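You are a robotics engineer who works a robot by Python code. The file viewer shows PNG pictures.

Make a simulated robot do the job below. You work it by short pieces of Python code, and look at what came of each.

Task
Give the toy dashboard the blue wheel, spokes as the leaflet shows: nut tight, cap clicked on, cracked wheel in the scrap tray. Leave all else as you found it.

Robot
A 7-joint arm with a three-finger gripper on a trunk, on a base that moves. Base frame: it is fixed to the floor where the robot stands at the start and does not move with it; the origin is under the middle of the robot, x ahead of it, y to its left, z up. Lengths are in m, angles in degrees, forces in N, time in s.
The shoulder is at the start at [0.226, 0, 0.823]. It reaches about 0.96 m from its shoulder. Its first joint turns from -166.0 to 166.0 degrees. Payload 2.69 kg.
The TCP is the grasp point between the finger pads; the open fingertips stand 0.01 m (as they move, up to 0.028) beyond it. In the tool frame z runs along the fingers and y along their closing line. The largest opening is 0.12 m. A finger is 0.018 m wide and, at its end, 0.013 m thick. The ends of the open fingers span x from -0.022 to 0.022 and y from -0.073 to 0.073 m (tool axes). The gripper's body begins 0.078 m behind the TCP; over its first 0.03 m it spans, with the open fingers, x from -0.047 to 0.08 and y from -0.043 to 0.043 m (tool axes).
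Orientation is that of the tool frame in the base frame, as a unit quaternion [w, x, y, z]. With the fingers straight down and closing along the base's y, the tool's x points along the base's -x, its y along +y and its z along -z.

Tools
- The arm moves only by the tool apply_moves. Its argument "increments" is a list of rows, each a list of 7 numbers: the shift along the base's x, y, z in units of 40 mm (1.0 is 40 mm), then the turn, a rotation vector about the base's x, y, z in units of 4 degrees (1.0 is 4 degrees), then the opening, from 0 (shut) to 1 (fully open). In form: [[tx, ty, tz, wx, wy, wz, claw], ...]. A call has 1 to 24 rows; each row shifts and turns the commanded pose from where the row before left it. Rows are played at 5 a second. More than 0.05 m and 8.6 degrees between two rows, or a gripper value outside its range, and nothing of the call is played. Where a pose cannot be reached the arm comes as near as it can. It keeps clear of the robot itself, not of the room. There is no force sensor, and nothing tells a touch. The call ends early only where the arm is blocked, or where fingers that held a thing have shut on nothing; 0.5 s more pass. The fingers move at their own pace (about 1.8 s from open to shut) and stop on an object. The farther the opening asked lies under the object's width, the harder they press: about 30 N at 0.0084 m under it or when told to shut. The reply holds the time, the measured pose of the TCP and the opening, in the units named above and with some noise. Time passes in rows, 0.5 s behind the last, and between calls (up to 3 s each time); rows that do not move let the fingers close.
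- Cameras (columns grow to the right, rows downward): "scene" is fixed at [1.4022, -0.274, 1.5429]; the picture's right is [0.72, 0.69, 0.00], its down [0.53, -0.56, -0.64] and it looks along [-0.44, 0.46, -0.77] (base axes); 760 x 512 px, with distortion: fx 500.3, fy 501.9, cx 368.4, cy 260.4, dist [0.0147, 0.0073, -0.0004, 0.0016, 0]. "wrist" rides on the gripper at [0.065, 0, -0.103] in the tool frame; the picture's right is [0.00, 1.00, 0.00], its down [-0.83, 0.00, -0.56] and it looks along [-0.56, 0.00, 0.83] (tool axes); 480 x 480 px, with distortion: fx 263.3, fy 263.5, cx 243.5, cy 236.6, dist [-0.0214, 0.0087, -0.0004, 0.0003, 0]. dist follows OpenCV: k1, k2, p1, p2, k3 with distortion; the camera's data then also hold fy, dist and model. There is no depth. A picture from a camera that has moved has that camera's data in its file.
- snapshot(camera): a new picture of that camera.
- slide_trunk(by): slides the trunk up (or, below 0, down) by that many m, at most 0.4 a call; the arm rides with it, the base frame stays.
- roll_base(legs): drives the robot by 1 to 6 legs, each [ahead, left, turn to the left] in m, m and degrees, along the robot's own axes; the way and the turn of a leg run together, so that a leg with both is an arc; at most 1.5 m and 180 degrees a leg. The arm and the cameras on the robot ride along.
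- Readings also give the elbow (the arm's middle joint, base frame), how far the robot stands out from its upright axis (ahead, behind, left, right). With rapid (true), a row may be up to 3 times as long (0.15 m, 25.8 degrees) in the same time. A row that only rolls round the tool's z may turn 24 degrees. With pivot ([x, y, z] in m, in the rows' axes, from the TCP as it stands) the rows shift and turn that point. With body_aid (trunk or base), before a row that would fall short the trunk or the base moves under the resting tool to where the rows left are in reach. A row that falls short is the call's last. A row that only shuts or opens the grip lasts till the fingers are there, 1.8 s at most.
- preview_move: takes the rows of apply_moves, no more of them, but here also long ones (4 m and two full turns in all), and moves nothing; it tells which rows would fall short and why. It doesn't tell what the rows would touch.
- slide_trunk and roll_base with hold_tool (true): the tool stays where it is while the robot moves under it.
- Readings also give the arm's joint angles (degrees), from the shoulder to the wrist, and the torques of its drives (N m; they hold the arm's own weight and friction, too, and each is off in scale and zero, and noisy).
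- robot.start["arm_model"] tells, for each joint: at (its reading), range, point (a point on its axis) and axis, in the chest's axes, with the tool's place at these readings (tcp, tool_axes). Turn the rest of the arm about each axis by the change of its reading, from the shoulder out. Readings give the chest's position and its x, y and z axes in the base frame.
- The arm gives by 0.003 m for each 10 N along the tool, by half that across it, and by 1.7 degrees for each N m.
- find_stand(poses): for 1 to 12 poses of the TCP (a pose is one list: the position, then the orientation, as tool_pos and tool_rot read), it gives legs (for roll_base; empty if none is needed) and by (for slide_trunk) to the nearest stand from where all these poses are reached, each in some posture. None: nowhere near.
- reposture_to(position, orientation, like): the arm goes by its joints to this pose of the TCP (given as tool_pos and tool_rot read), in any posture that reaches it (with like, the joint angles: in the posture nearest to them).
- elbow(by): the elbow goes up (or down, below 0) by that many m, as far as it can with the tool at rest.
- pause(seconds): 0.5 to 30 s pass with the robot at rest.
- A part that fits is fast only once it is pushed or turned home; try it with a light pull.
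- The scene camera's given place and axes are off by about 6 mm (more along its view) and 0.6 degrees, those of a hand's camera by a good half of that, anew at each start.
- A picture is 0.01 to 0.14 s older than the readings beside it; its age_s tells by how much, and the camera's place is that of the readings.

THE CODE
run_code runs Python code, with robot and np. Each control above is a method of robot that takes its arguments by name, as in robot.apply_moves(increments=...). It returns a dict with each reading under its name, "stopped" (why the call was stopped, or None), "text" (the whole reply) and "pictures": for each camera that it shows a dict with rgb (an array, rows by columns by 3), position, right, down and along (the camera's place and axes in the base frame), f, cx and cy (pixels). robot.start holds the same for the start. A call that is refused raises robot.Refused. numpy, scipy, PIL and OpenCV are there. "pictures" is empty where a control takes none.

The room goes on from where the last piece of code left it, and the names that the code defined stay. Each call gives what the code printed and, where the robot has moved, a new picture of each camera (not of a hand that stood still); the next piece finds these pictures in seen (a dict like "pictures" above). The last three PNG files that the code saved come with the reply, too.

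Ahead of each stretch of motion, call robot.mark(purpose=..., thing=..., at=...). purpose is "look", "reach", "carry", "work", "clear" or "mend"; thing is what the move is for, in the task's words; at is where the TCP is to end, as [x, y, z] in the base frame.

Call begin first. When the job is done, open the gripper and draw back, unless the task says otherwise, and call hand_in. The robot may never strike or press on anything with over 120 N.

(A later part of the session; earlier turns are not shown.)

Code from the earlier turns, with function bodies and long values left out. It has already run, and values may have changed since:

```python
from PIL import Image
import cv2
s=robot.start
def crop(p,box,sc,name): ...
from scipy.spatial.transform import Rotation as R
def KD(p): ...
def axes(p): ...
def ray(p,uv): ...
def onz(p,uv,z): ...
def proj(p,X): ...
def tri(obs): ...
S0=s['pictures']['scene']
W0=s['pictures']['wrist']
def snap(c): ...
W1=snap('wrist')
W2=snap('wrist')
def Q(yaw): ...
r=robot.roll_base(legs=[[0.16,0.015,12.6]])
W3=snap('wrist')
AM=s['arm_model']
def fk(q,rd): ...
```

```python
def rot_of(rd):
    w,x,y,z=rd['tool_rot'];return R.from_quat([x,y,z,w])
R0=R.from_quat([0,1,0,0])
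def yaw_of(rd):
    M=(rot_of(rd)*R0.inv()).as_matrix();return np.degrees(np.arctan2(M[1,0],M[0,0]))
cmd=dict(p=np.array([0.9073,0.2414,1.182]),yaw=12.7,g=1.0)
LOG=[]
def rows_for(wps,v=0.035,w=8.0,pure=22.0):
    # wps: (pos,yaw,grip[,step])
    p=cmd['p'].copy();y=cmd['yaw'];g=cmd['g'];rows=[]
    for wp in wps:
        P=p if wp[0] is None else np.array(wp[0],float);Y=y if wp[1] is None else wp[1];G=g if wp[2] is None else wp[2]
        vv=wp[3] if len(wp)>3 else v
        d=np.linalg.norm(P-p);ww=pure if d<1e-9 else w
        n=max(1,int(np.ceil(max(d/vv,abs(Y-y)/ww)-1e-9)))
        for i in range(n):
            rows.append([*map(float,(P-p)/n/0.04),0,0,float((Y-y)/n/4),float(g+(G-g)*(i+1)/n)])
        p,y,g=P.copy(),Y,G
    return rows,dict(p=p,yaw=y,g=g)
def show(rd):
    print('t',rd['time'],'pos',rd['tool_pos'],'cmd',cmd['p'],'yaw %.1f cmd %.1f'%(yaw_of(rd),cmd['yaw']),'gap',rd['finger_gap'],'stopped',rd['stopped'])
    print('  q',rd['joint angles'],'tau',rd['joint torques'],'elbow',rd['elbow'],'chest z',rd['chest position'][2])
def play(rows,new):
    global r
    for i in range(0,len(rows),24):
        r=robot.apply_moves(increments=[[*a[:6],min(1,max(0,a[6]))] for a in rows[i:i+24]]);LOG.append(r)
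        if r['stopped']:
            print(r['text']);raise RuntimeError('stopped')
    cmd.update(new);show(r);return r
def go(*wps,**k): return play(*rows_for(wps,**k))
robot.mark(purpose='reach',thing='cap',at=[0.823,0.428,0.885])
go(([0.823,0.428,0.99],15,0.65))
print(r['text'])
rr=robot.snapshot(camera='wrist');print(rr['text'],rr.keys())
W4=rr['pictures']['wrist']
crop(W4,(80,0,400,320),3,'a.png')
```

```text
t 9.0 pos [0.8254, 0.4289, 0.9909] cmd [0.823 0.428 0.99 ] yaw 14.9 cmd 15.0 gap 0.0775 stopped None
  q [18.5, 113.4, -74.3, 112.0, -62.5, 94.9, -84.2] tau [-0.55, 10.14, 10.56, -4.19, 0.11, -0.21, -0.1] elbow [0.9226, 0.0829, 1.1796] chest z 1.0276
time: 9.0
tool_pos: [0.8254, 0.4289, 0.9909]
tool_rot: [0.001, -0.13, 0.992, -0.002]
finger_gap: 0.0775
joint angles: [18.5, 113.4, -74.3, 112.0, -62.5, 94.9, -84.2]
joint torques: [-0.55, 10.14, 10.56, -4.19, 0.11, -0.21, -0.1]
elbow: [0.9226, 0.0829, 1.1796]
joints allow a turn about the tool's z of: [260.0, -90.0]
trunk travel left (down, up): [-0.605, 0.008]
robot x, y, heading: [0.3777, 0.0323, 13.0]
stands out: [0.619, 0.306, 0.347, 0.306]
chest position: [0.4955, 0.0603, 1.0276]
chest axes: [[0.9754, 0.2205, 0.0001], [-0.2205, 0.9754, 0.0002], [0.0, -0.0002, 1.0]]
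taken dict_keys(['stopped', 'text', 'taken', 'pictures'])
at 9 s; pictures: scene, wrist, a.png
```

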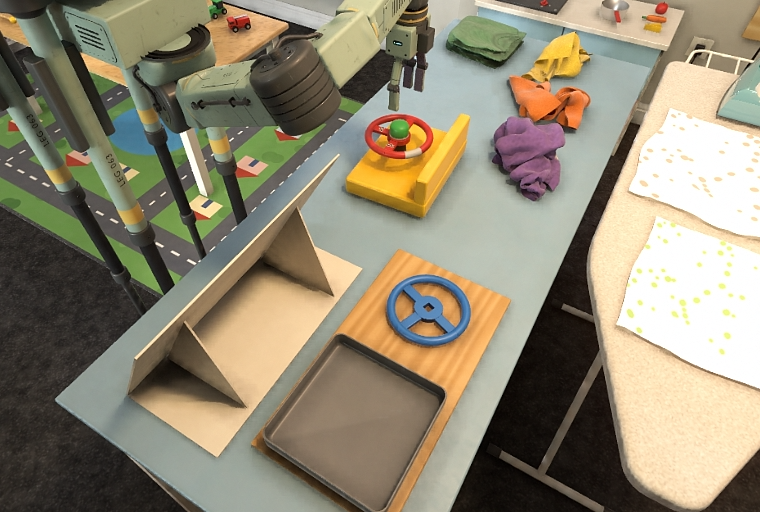

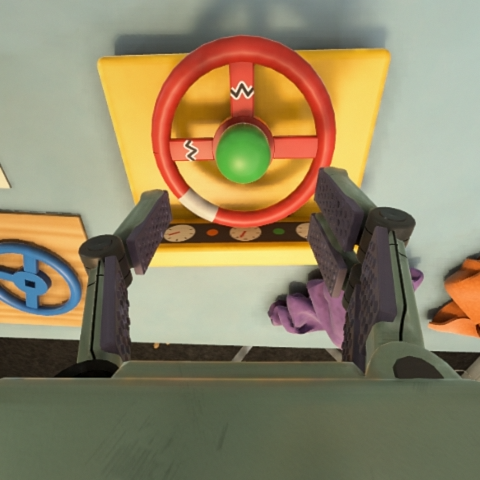

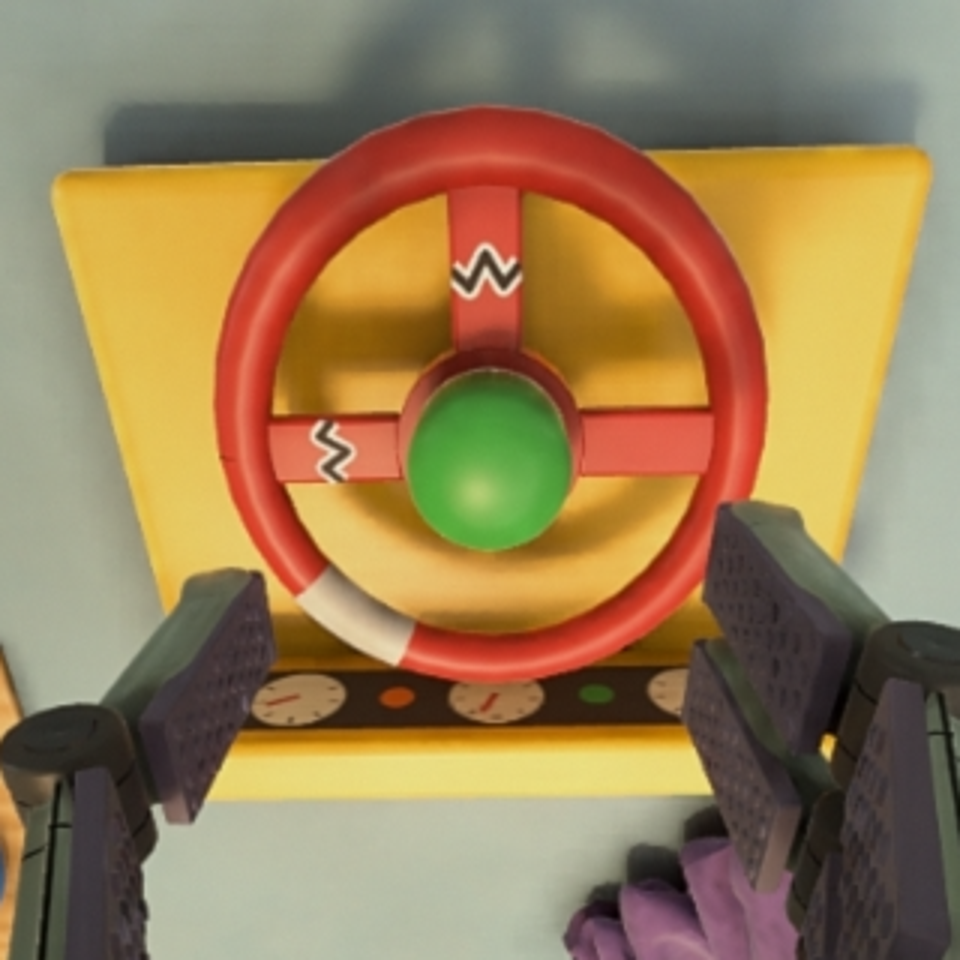

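```python
def snapavg(c,n=10):
    ps=[snap(c) for i in range(n)];p=dict(ps[0])
    for k in('position','right','down','along'): p[k]=np.mean([a[k] for a in ps],0)
    p['sd']=np.std([a['position'] for a in ps],0)
    p['rgb']=np.mean([a['rgb'] for a in ps],0).round().astype(np.uint8)
    p['cmd']=(cmd['p'].copy(),cmd['yaw']);p['q']=r['joint angles']
    return p
W4=snapavg('wrist',16);print(W4['position'],W4['sd'],axes(W4))
CT=np.array([0.065,0,-0.103])
def Rt(yaw): return (R.from_euler('z',yaw,degrees=True)*R0).as_matrix()
print(cmd['p']+Rt(15)@CT, Rt(15).T@axes(W4))
print(fk(r['joint angles'],r))
def iksim(q,rd,P,yaw,n=40):
    q=np.array(q,float);p0,M0=fk(q,rd);p0=p0[-1];y0=np.degrees(np.arctan2(-M0[1,0],-M0[0,0]))
    lo,hi=np.array(AM['range']).T;out=[]
    for k in range(1,n+1):
        Pt=p0+(np.array(P)-p0)*k/n;Mt=Rt(y0+yaw*k/n)
        for it in range(3):
            p,M=fk(q,rd);e=np.r_[Pt-p[-1],R.from_matrix(Mt@np.linalg.inv(M)).as_rotvec()]
            J=np.zeros((6,7))
            for j in range(7):
                qq=q.copy();qq[j]+=0.01;p2,M2=fk(qq,rd);J[:,j]=np.r_[p2[-1]-p[-1],R.from_matrix(M2@np.linalg.inv(M)).as_rotvec()]/0.01
            dq=np.linalg.pinv(J)@e
            bad=(q+dq>hi)|(q+dq<lo)
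            if bad.any(): J[:,bad]=0;dq=np.linalg.pinv(J)@e
            q=np.clip(q+dq,lo,hi)
        out.append(q.copy())
    return out
qq=iksim([49.5,123.2,-52.7,98.0,-47.3,115,-110.0],r,cmd['p'],2.3)[-1];print(qq,fk(qq,r)[0][3])
```

```text
[0.7635 0.4127 1.0932] [0. 0. 0.] [[-0.2597  0.8013  0.539 ]
 [ 0.9657  0.2177  0.1416]
 [-0.0038  0.5572 -0.8303]]
[0.7602 0.4112 1.093 ] [[ 0.0009 -0.8303 -0.5573]
 [ 1.      0.0029 -0.0027]
 [ 0.0038 -0.5572  0.8303]]
(array([[0.593 , 0.0823, 1.1276],
       [0.593 , 0.0824, 1.0276],
       [0.6916, 0.0724, 1.0705],
       [0.9214, 0.0833, 1.1794],
       [0.9106, 0.2005, 1.2051],
       [0.8246, 0.4288, 1.225 ],
       [0.8247, 0.4286, 1.155 ],
       [0.8252, 0.4281, 0.9896]]), array([[-0.9666, -0.2563,  0.0026],
       [-0.2563,  0.9666, -0.0031],
       [-0.0018, -0.0037, -1.    ]]))
[ 21.0163 122.6019 -79.3173 112.2522 -56.018   86.5949 -88.9674] [0.8946 0.0734 1.2271]
at 9 s; pictures: none, as the robot has not moved
```

```python
from scipy.optimize import least_squares
from scipy.ndimage import map_coordinates, gaussian_filter
# features: crack marks, lamps
print('crack stem',tri([(W2,(340+775/6-.5,50+387/6-.5)),(W3,(280+590/5-.5,217/5-.5)),(W4,(80+487/3-.5,272/3-.5))]))
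print('crack side',tri([(W2,(340+567/6-.5,50+607/6-.5)),(W3,(280+389/5-.5,422/5-.5)),(W4,(80+332/3-.5,451/3-.5))]))
print('orange',tri([(W2,(340+517/6-.5,50+883/6-.5)),(W3,(280+339/5-.5,746/5-.5)),(W4,(80+397/3-.5,697/3-.5))]))
print('green',tri([(W2,(340+773/6-.5,50+820/6-.5)),(W3,(280+562/5-.5,733/5-.5)),(W4,(80+596/3-.5,693/3-.5))]))
print('S crack stem',tri([(S0,(330+311/6-.5,90+235/6-.5)),(W4,(80+487/3-.5,272/3-.5))]))
print('S crack side',tri([(S0,(330+364/6-.5,90+333/6-.5)),(W4,(80+332/3-.5,451/3-.5))]))
S4=snap('scene');crop(S4,(350,20,470,180),7,'a.png')
print(proj(S4,[[0.8245,0.4285,0.99],[0.8245,0.4285,0.97],[0.8245,0.4285,0.89]]))
for z in (0.86,0.87,0.88):
    print(z,[onz(W4,(80+u/3-.5,v/3-.5),z) for u,v in [(216,390),(767,390),(490,105),(495,683),(490,445)]])
```

```text
crack stem (array([0.7813, 0.4155, 0.8681]), [0.0005, 0.0006, 0.0005])
crack side (array([0.835 , 0.3851, 0.8696]), [0.001, 0.0007, 0.0007])
orange (array([0.9235, 0.4189, 0.8491]), [0.0015, 0.0007, 0.0013])
green (array([0.9032, 0.4889, 0.8478]), [0.0016, 0.0007, 0.0015])
S crack stem (array([0.7815, 0.4158, 0.8783]), [0.0007, 0.0007])
S crack side (array([0.8337, 0.3866, 0.878 ]), [0.001, 0.001])
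[[402.2164  87.725 ]
 [401.6913  96.6665]
 [399.7497 129.8404]]
0.86 [array([0.8303, 0.3494, 0.86  ]), array([0.7901, 0.4987, 0.86  ]), array([0.7486, 0.4073, 0.86  ]), array([0.9032, 0.4504, 0.86  ]), array([0.8251, 0.4277, 0.86  ])]
0.87 [array([0.8275, 0.3522, 0.87  ]), array([0.789, 0.495, 0.87 ]), array([0.7493, 0.4075, 0.87  ]), array([0.8972, 0.4488, 0.87  ]), array([0.8225, 0.4271, 0.87  ])]
0.88 [array([0.8246, 0.3549, 0.88  ]), array([0.7878, 0.4913, 0.88  ]), array([0.7499, 0.4077, 0.88  ]), array([0.8912, 0.4472, 0.88  ]), array([0.8199, 0.4264, 0.88  ])]
at 9 s; pictures: a.png
```

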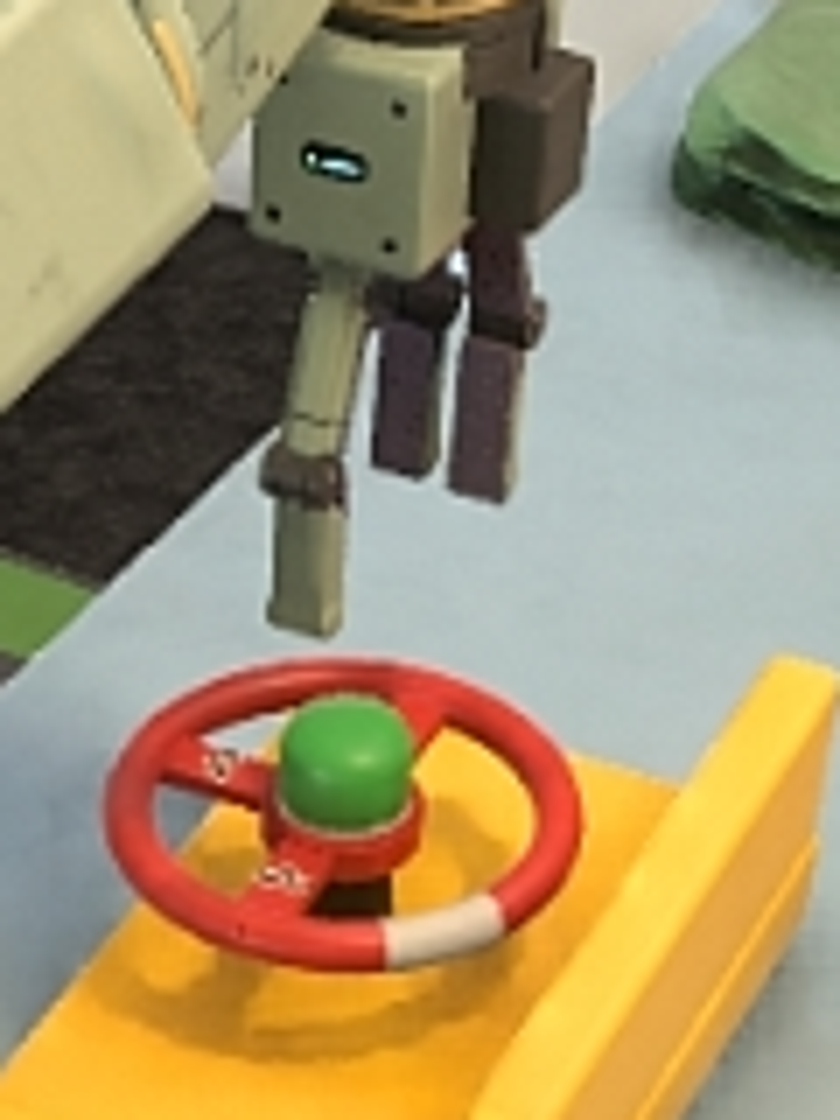

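```python
crop(W4,(0,225,100,325),9,'a.png')
Image.fromarray(W0['rgb']).crop((165,280,265,365)).rotate(180).resize((1000,850),Image.LANCZOS).save('b.png')
Image.fromarray(W1['rgb']).crop((70,290,200,365)).rotate(180).resize((1300,750),Image.LANCZOS).save('c.png')
```

```text
at 9 s; pictures: a.png, b.png, c.png
```

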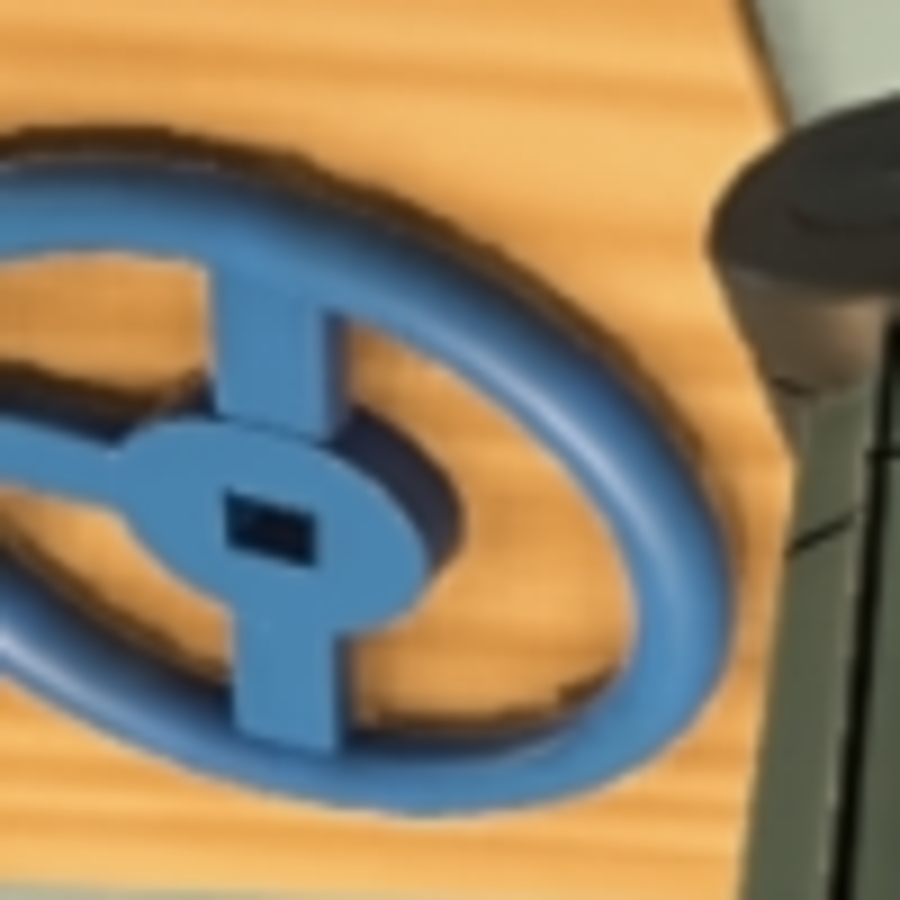

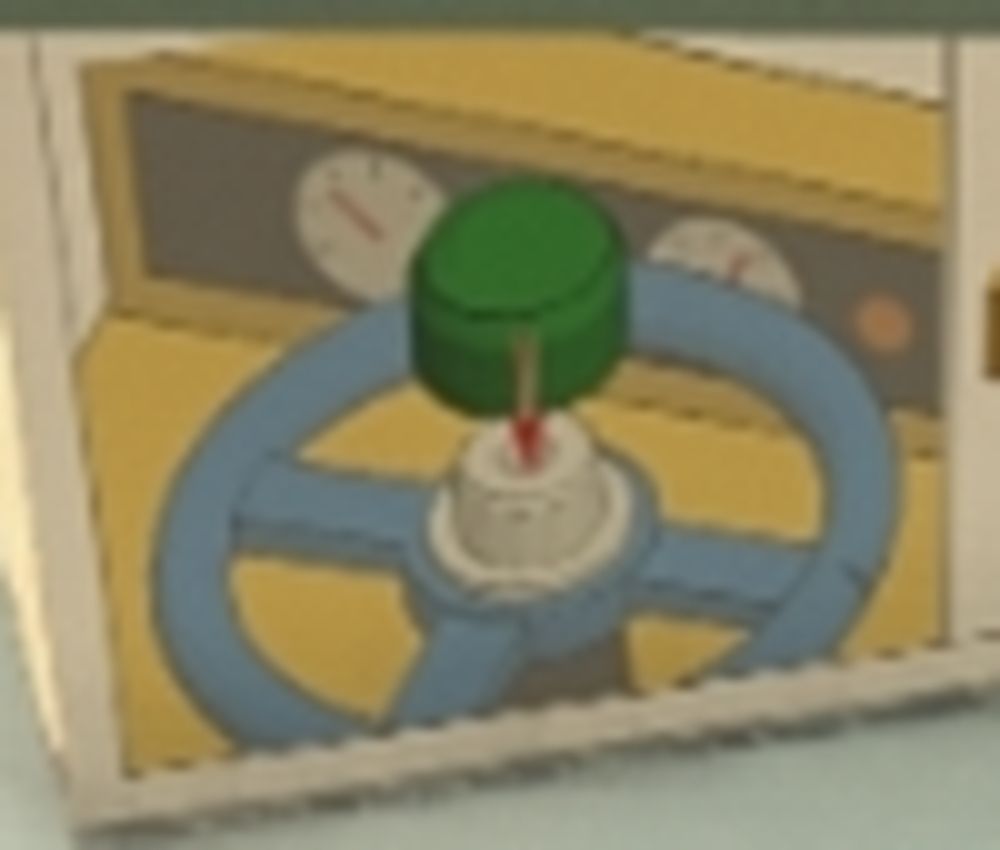

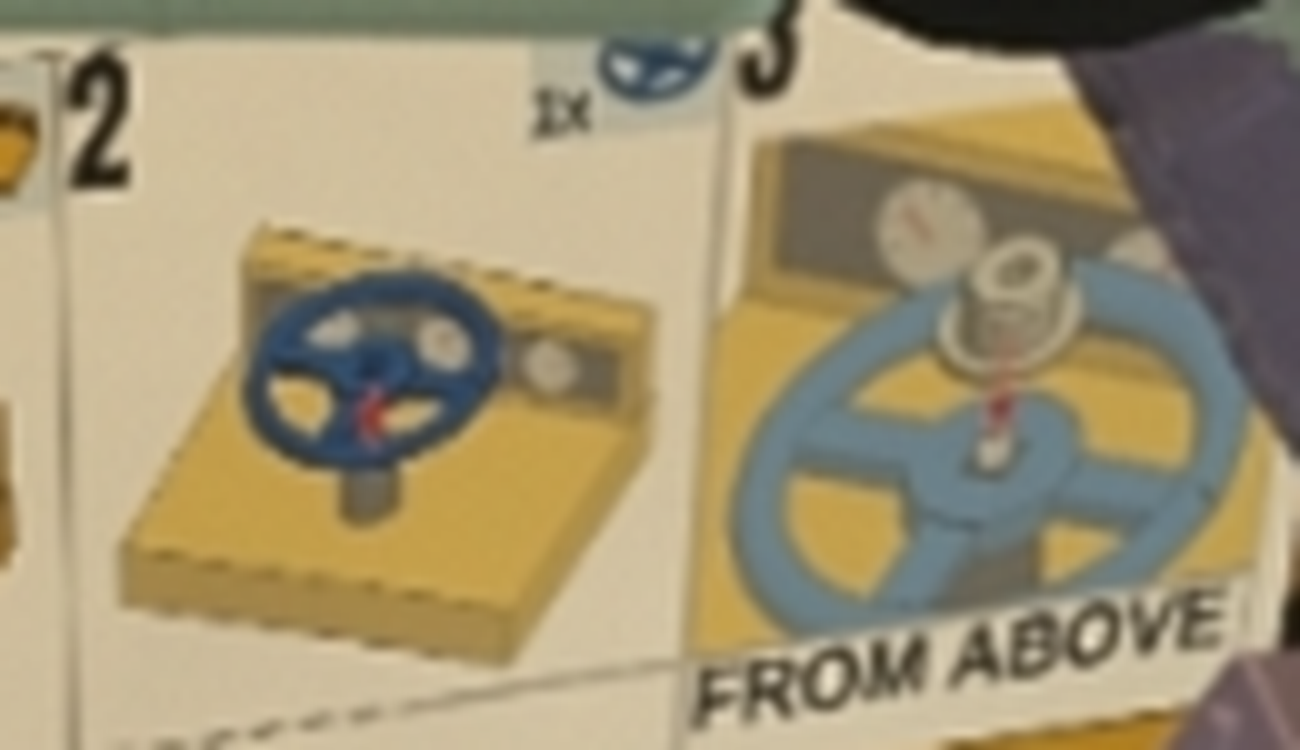

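```python
def gcrop(p,box,sc,name,pts=None,gam=1.0,grid=10):
    a=np.asarray(p['rgb']).astype(float);a=(255*(a/255)**gam).astype(np.uint8)
    im=Image.fromarray(a).crop(box);im=np.array(im.resize((im.width*sc,im.height*sc),Image.BICUBIC))
    if grid:
        for u in range(-(-box[0]//grid)*grid,box[2],grid):
            x=int((u-box[0]+.5)*sc);cv2.line(im,(x,0),(x,8),(255,255,255),1);cv2.putText(im,str(u),(x-12,20),0,0.38,(255,255,255),1)
        for v in range(-(-box[1]//grid)*grid,box[3],grid):
            y=int((v-box[1]+.5)*sc);cv2.line(im,(0,y),(8,y),(255,255,255),1);cv2.putText(im,str(v),(10,y+4),0,0.38,(255,255,255),1)
    if pts is not None:
        for u,v in pts:
            if abs(u)<2000 and abs(v)<2000: cv2.circle(im,(int((u-box[0]+.5)*sc),int((v-box[1]+.5)*sc)),1,(0,255,255),-1)
    Image.fromarray(im).save(name)
def toolcam(off=(0,0,0),rv=(0,0,0)):
    a=np.radians(33.8);M=np.array([[0,1,0],[-np.cos(a),0,-np.sin(a)],[-np.sin(a),0,np.cos(a)]]).T
    M=R.from_rotvec(rv).as_matrix()@M
    p=dict(W4);p.update(position=CT+np.array(off),right=M[:,0],down=M[:,1],along=M[:,2]);return p
def tips(g,z): return np.array([[.009,-g/2,z],[-.009,-g/2,z],[.022,g/2,z],[.004,g/2,z],[-.004,g/2,z],[-.022,g/2,z]])
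pp=proj(toolcam(),tips(0.12,0.01));print(pp)
gcrop(W0,(80,185,150,255),12,'a.png',pp,0.7)
gcrop(W0,(335,165,425,275),9,'b.png',pp,0.7)
for W,y in((W0,0),(W1,0),(W2,0),(W3,12.7),(W4,15)): print((Rt(y).T@axes(W))[:,2])
```

```text
[[117.8143 202.343 ]
 [127.0363 233.9204]
 [376.8916 176.2193]
 [366.5932 211.5904]
 [362.4908 225.6173]
 [354.1556 253.9909]]
[-0.556   0.004   0.8312]
[-0.556   0.0022  0.8312]
[-0.5554  0.0023  0.8316]
[-0.5559  0.0019  0.8312]
[-0.5573 -0.0027  0.8303]
at 9 s; pictures: a.png, b.png
```

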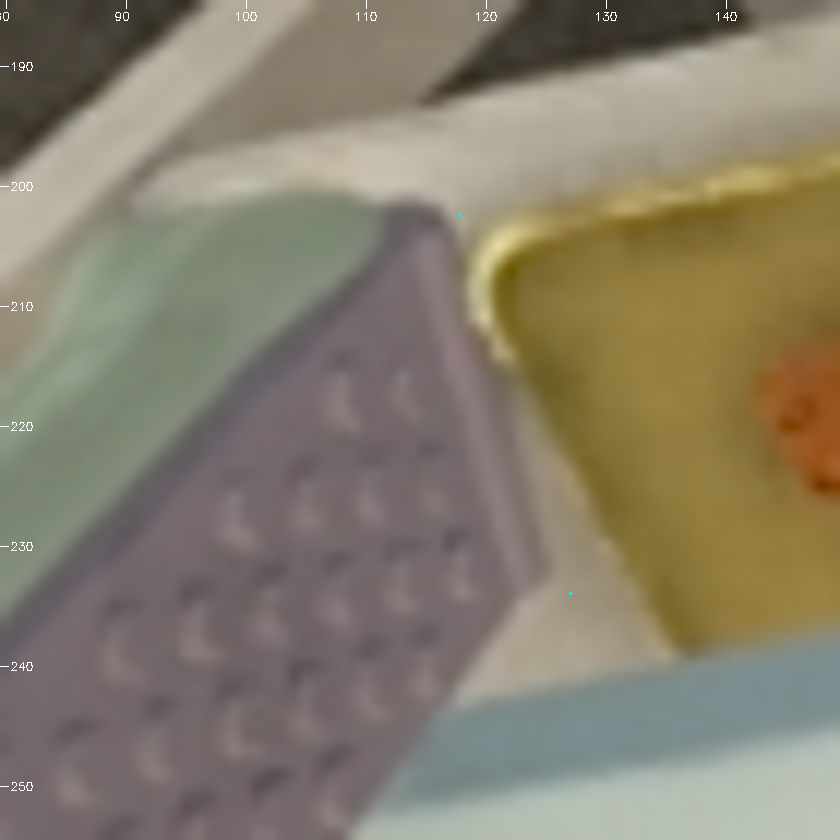

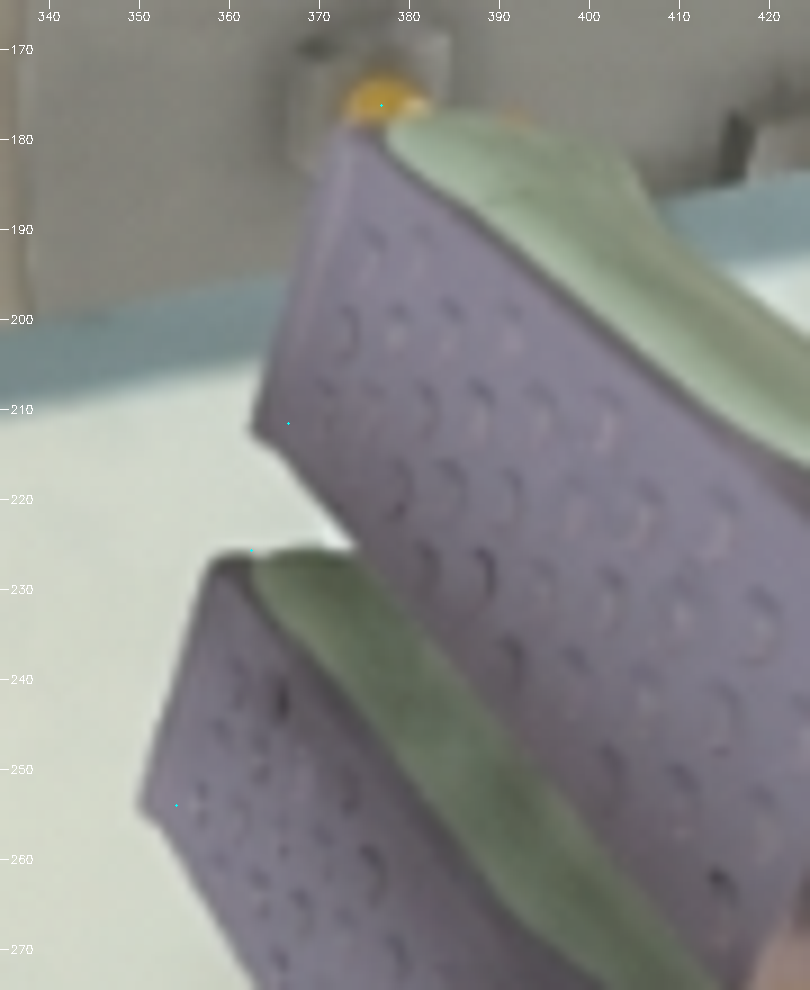

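```python
MN=axes(toolcam())
def z2(u,v,x0,y0,sc): return (x0+u/sc-.5,y0+v/sc-.5)
def toolpose(p):
    M=axes(p)@MN.T;return np.array(p['position'])-M@CT,M
def mkcam(p,pos,M):
    c=dict(p);c.update(position=pos,right=M[:,0],down=M[:,1],along=M[:,2]);return c
def wcam(p,mt,pose=None,d=np.zeros(6)):
    P,M=pose if pose is not None else toolpose(p)
    M=R.from_rotvec(d[3:]).as_matrix()@M
    return mkcam(p,P+d[:3]+M@(CT+mt[:3]),M@R.from_rotvec(mt[3:]).as_matrix()@MN)
def scam(p,sm): return mkcam(p,np.array(S0['position'])+sm[:3],R.from_rotvec(sm[3:]).as_matrix()@axes(S0))
PICS={0:W0,1:W1,2:W2,3:W3,4:W4}
FE={
'crk1':{2:z2(775,387,340,50,6),3:z2(590,217,280,0,5),4:z2(487,272,80,0,3),'S':z2(311,235,330,90,6)},
'crk2':{2:z2(567,607,340,50,6),3:z2(389,422,280,0,5),4:z2(332,451,80,0,3),'S':z2(364,333,330,90,6)},
'or':{2:z2(517,883,340,50,6),3:z2(339,746,280,0,5),4:z2(397,697,80,0,3)},
'gr':{2:z2(773,820,340,50,6),3:z2(562,733,280,0,5),4:z2(596,693,80,0,3)},
'bhole':{3:z2(475,467,130,160,9),4:z2(271,527,0,225,9),'S':z2(481,402,360,250,7)},
'bd2':{1:(299.5,285.5),2:(313,211.5),3:(231.5,153.3),4:(78.5,216),'S':z2(272,-3,360,250,7)},
'bd3':{1:(306,340),3:z2(925,843,130,160,9),2:(318.7,290),'S':(511,297.7)},
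'st3':{0:(275.3,351.2),1:(267.5,279.5),3:(187.8,132.5),'S':(361.8,268)},
'lt':{2:(290,271),3:(134,150),'S':(338.5,154.3)},
}
T0=np.array([(116.5,201.3),(125.5,232.5),(372.5,178.3),(362.3,212.6),(357.8,226.5),(349.7,254.3)])
T4=np.array([z2(u,v,80,0,3) for u,v in [(261,571),(275,655),(720,503),(703,597),(694,640),(684,712)]])
names=list(FE);ks=list(PICS)
X0=np.concatenate([tri([(S0 if k=='S' else PICS[k],uv) for k,uv in FE[n].items()])[0] for n in names])
def res(x):
    mt=x[:6];sm=x[6:12];zt=x[12];d=x[13:13+6*len(ks)].reshape(-1,6);X=x[13+6*len(ks):].reshape(-1,3)
    cams={k:wcam(PICS[k],mt,None,d[i]) for i,k in enumerate(ks)};cams['S']=scam(S0,sm)
    o=[mt[:3]/.002,mt[3:]/.005,sm[:3]/.005,sm[3:]/.008,(d[:,:3]/.001).ravel(),(d[:,3:]/.002).ravel()]
    tc=toolcam(mt[:3],mt[3:])
    o+=[(proj(tc,tips(.12,.01))-T0).ravel()/.7,(proj(tc,tips(.0775,zt))-T4).ravel()/.8]
    for i,n in enumerate(names):
        for k,uv in FE[n].items(): o.append((proj(cams[k],X[i])[0]-uv)/.5)
    return np.concatenate(o)
sol=least_squares(res,np.r_[np.zeros(12),.02,np.zeros(6*len(ks)),X0],x_scale=.001,loss='soft_l1')
MT=sol.x[:6];SM=sol.x[6:12];print(MT,SM,sol.x[12],np.sqrt(np.mean(sol.fun**2)));D=sol.x[13:43].reshape(-1,6);print(D)
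for n,X in zip(names,sol.x[43:].reshape(-1,3)):print(n,X)
Sc=scam(S4,SM);C4=wcam(W4,MT,None,D[4]);C3=wcam(W3,MT,None,D[3]);C2=wcam(W2,MT,None,D[2])
def circ(c,rad,z,n=48):
    a=np.linspace(0,2*np.pi,n,endpoint=False);return np.c_[c[0]+rad*np.cos(a),c[1]+rad*np.sin(a),np.full(n,z)]
c=onz(C4,z2(490,445,80,0,3),0.870);print(c)
P=np.r_[circ(c,.02,.877),circ(c,.02,.897),circ(c,.025,.874)]
tp,tm=toolpose(W4)
gcrop(Sc,(355,70,445,170),9,'a.png',proj(Sc,np.r_[P,tips(.0775,sol.x[12])@tm.T+tp]))
gcrop(C4,(195,100,295,200),9,'b.png',proj(C4,P))
gcrop(C2,(420,110,480,180),12,'c.png',proj(C2,P))
```

```text
[ 0.0014  0.0007 -0.0009 -0.0007 -0.0059 -0.0079] [ 0.0024 -0.0011  0.0002 -0.0006 -0.0038  0.0038] 0.024085651064438527 0.547576962797953
[[ 0.0002 -0.0003  0.0003 -0.0001 -0.0008 -0.0005]
 [-0.0003  0.     -0.0002 -0.0001  0.0007  0.0005]
 [ 0.0005  0.0003  0.0003  0.0018 -0.0012 -0.0013]
 [ 0.      0.0002 -0.0002  0.0006  0.001  -0.0005]
 [-0.0007 -0.0002 -0.0002 -0.0011 -0.0002  0.0004]]
crk1 [0.7806 0.416  0.8721]
crk2 [0.8342 0.3863 0.8732]
or [0.9222 0.4207 0.8533]
gr [0.9014 0.49   0.8525]
bhole [1.1317 0.1655 0.7982]
bd2 [0.9939 0.2413 0.7828]
bd3 [1.2243 0.2921 0.7891]
st3 [0.9751 0.1557 0.7823]
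lt [0.935  0.1465 1.0416]
[0.8217 0.4282 0.87  ]
at 9 s; pictures: a.png, b.png, c.png
```

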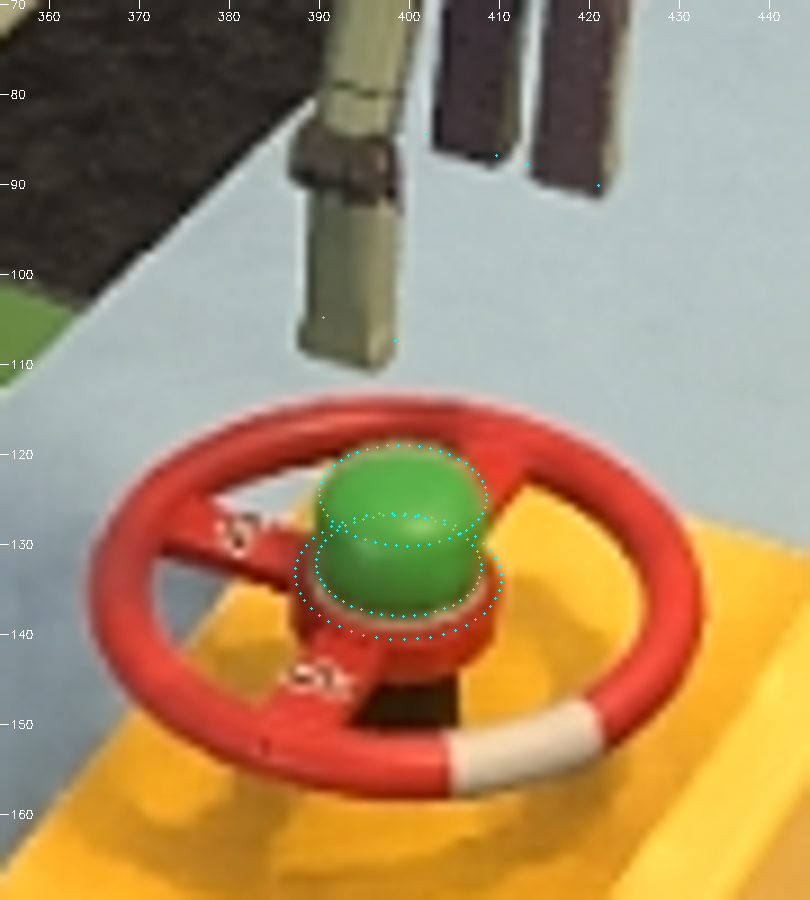

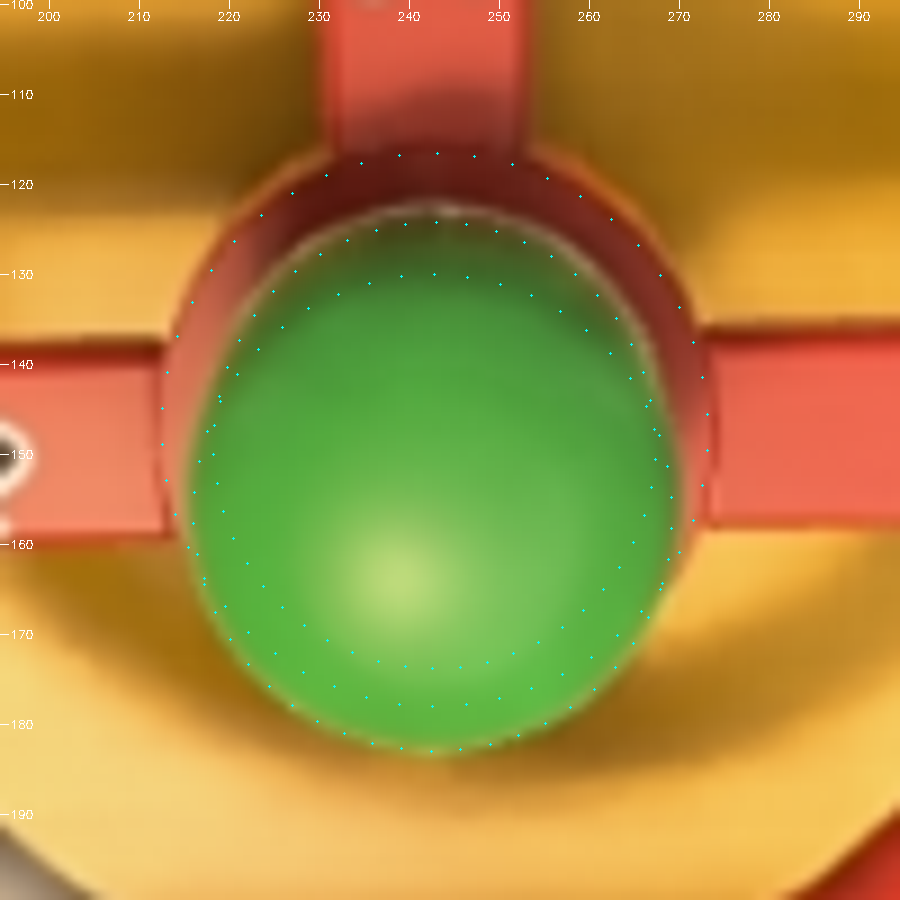

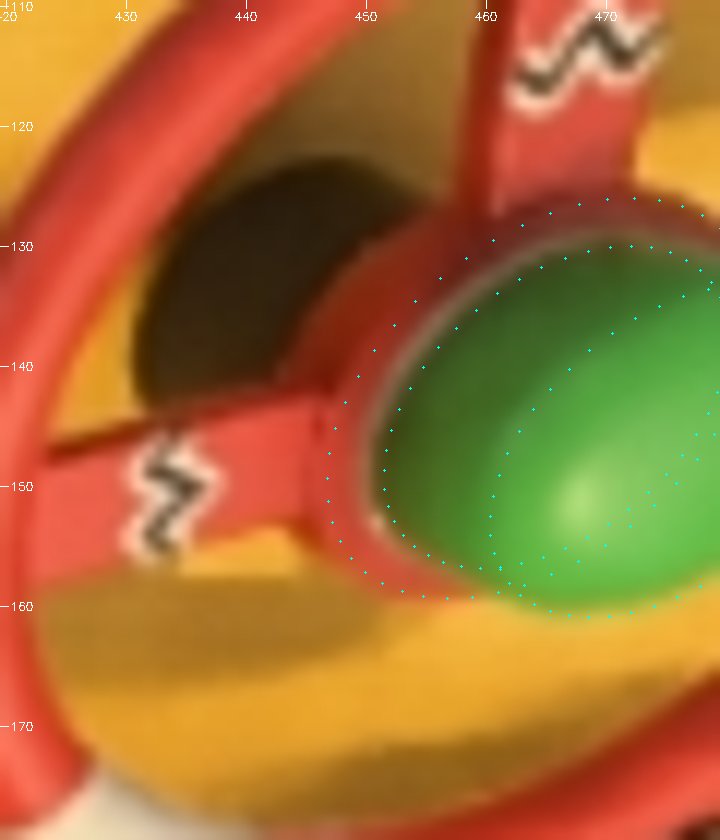

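```python
robot.mark(purpose='reach',thing='cap',at=[0.821,0.428,0.908])
r=robot.elbow(by=0.06);show(r)
if r['elbow'][2]>1.22:
    go(([0.8205,0.4278,0.908],15,0.52,0.022))
    W5=snapavg('wrist',1);print(toolpose(W5)[0],fk(r['joint angles'],r))
    C5=wcam(W5,MT);c=[0.8213,0.428]
    gcrop(C5,(130,90,360,320),4,'a.png',proj(C5,np.r_[circ(c,.02,.877),circ(c,.02,.897),circ(c,.025,.874)]))
    gcrop(snap('scene'),(355,70,445,170),9,'b.png')
```

```text
t 9.9 pos [0.8256, 0.4287, 0.9914] cmd [0.823 0.428 0.99 ] yaw 15.1 cmd 15.0 gap 0.0775 stopped None
  q [21.0, 122.5, -79.4, 112.1, -56.3, 86.7, -89.1] tau [0.15, 9.14, 9.16, -5.22, 0.14, -0.21, -0.11] elbow [0.8984, 0.0751, 1.2286] chest z 1.0285
t 11.3 pos [0.8226, 0.4292, 0.9068] cmd [0.8205 0.4278 0.908 ] yaw 15.1 cmd 15.0 gap 0.0627 stopped None
  q [18.1, 107.5, -82.1, 118.2, -70.9, 88.5, -81.1] tau [0.12, 10.83, 10.82, -3.64, 0.17, -0.19, -0.07] elbow [0.9362, 0.0861, 1.1411] chest z 1.0281
[0.8223 0.4297 0.9071] (array([[0.592 , 0.0811, 1.1281],
       [0.592 , 0.0811, 1.0281],
       [0.6945, 0.0714, 1.0606],
       [0.9357, 0.0839, 1.141 ],
       [0.9196, 0.203 , 1.1496],
       [0.8208, 0.4269, 1.143 ],
       [0.8208, 0.4269, 1.073 ],
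       [0.8209, 0.4268, 0.9076]]), array([[-0.9664, -0.2572,  0.0002],
       [-0.2572,  0.9664, -0.0005],
       [-0.0001, -0.0005, -1.    ]]))
at 11 s; pictures: scene, wrist, a.png, b.png
```

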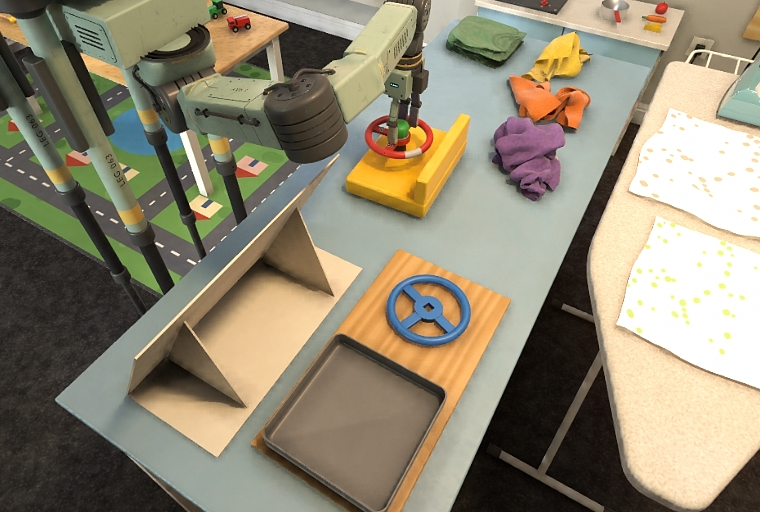

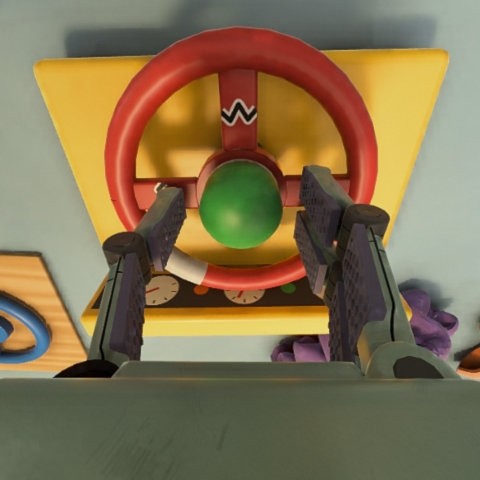

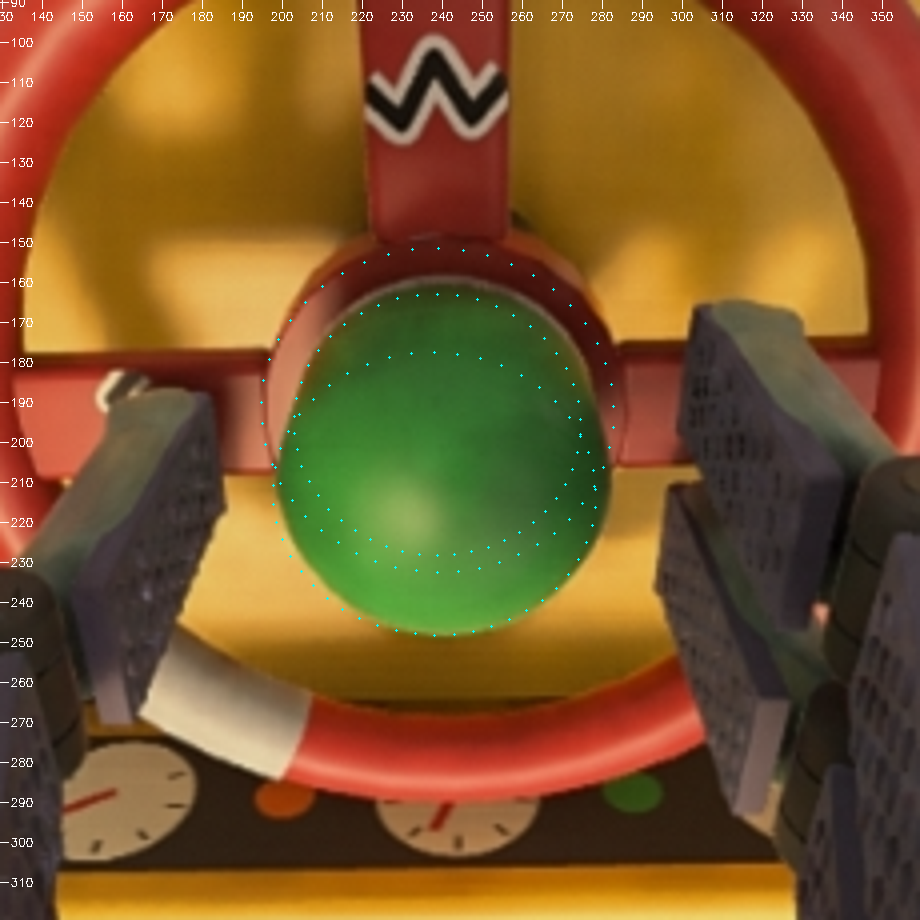

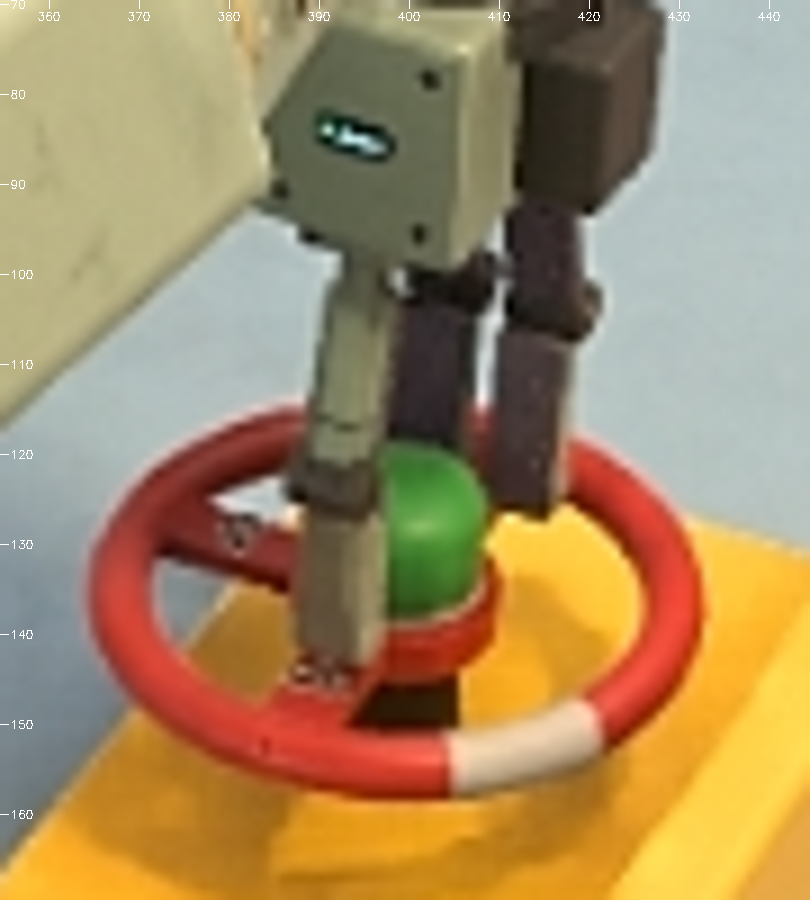

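```python
CH={'chest position':np.mean([a['chest position'] for a in LOG]+[[0.4953,0.0604,1.0272]],0),'chest axes':R.from_euler('z',12.73,degrees=True).as_matrix().T}
print(CH)
def fkp(q):
    p,M=fk(q,CH);u,_,v=np.linalg.svd(M);return p[-1],u@v
def WC(p): return wcam(p,MT,fkp(p['q']))
def wsnap():
    p=dict(snap('wrist'));p['q']=r['joint angles'];p['raw']=toolpose(p);p['cmd']=dict(cmd);p['gap']=r['finger_gap'];return WC(p)
def edges(cam,P,N,k=3,sig=0.7):
    img=np.stack([gaussian_filter(cam['rgb'][...,i].astype(float),sig) for i in range(3)],-1)
    uv=proj(cam,P);n=proj(cam,P+N*1e-4)-uv;n/=np.linalg.norm(n,axis=1)[:,None]
    t=np.arange(-k,k+.01,.1);out=[];st=[]
    for a,b in zip(uv,n):
        f=lambda s:np.stack([map_coordinates(img[...,i],[a[1]+b[1]*s,a[0]+b[0]*s],order=1) for i in range(3)],-1)
        g=np.linalg.norm(f(t+.7)-f(t-.7),axis=1);w=np.clip(g-.8*g.max(),0,None);w[abs(t-t[g.argmax()])>1.2]=0
        out.append(a+b*(w@t/max(w.sum(),1e-9)));st.append(g.max())
    return np.array(out),np.array(st)
def fitcirc(cam,c,rad,z,angs,k=3):
    a=np.radians(angs);N=np.c_[np.cos(a),np.sin(a),0*a];P=np.array([c[0],c[1],z])+rad*N
    uv,st=edges(cam,P,N,k);X=np.array([onz(cam,u,z) for u in uv])
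    so=least_squares(lambda x:np.hypot(X[:,0]-x[0],X[:,1]-x[1])-x[2],[c[0],c[1],rad],loss='cauchy',f_scale=2e-4)
    return so.x,np.median(abs(so.fun)),uv
C5=WC(W5);C4=WC(W4)
print(fkp(W5['q'])[0])
for nm,u4,u5 in [('crk',z2(487,272,80,0,3),z2(436,89,130,90,4)),('or',z2(397,697,80,0,3),z2(284,798,130,90,4)),('gr',z2(596,693,80,0,3),z2(632,791,130,90,4))]: print(nm,tri([(C4,u4),(C5,u5)]))
for C in (C4,C5):
    x,e,uv=fitcirc(C,[0.8207,0.4282],0.0255,0.874,np.r_[np.arange(100,180,4),np.arange(210,290,4)],2.5);print('hub',x,e)
    x,e,uv2=fitcirc(C,[0.8207,0.4282],0.020,0.896,np.arange(-75,105,4),2.5);print('cap',x,e)
gcrop(C5,(180,135,300,255),8,'a.png',np.r_[uv,uv2],0.7)
```

```text
{'chest position': array([0.4951, 0.0599, 1.0276]), 'chest axes': array([[ 0.9754,  0.2204,  0.    ],
       [-0.2204,  0.9754,  0.    ],
       [ 0.    ,  0.    ,  1.    ]])}
[0.8215 0.4276 0.9071]
crk (array([0.7813, 0.4152, 0.8526]), [0.0001, 0.0001])
or (array([0.9214, 0.419 , 0.8528]), [0.0001, 0.0001])
gr (array([0.9007, 0.4887, 0.8524]), [0.0002, 0.0002])
hub [0.8212 0.4272 0.0262] 0.00010651501745525399
cap [0.8204 0.427  0.0206] 0.00016621751782136193
hub [0.8196 0.4275 0.0256] 9.867547199773376e-05
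cap [0.8204 0.4272 0.0201] 0.00014365206241038
at 11 s; pictures: a.png
```

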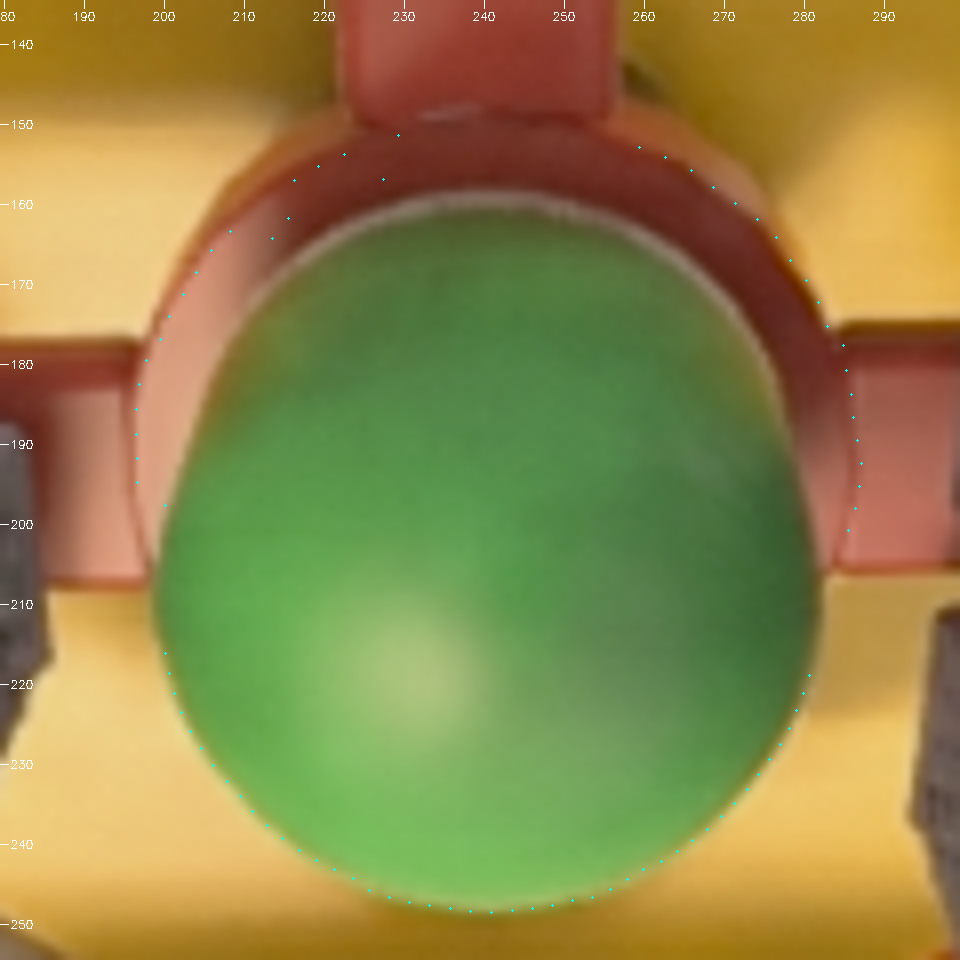

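```python
robot.mark(purpose='work',thing='cap',at=[0.820,0.4275,0.922])
go(([0.8198,0.4275,0.908],15,0.40),(None,None,0.0))
W6=wsnap();print(fkp(W6['q'])[0])
go(([0.8198,0.4275,0.922],15,0.0,0.004))
W7=wsnap();print(fkp(W7['q'])[0])
gcrop(W6,(150,110,330,290),5,'a.png',None,0.7)
gcrop(W7,(150,110,330,290),5,'b.png',None,0.7)
gcrop(snap('scene'),(335,70,475,225),6,'c.png')
```

```text
t 12.6 pos [0.822, 0.4278, 0.9079] cmd [0.8198 0.4275 0.908 ] yaw 14.8 cmd 15.0 gap 0.0418 stopped None
  q [18.2, 107.6, -82.0, 118.4, -70.8, 88.6, -80.9] tau [-0.17, 10.82, 10.77, -3.55, 0.12, 0.01, -0.12] elbow [0.937, 0.084, 1.1434] chest z 1.0281
[0.8209 0.4264 0.9076]
t 13.8 pos [0.8215, 0.4276, 0.9234] cmd [0.8198 0.4275 0.922 ] yaw 14.9 cmd 15.0 gap 0.0418 stopped None
  q [18.3, 108.5, -80.3, 117.6, -69.3, 89.7, -81.3] tau [-0.24, 10.76, 10.45, -4.02, 0.09, -0.07, -0.08] elbow [0.9336, 0.083, 1.147] chest z 1.0281
[0.8207 0.4269 0.9227]
at 14 s; pictures: scene, wrist, a.png, b.png, c.png
```

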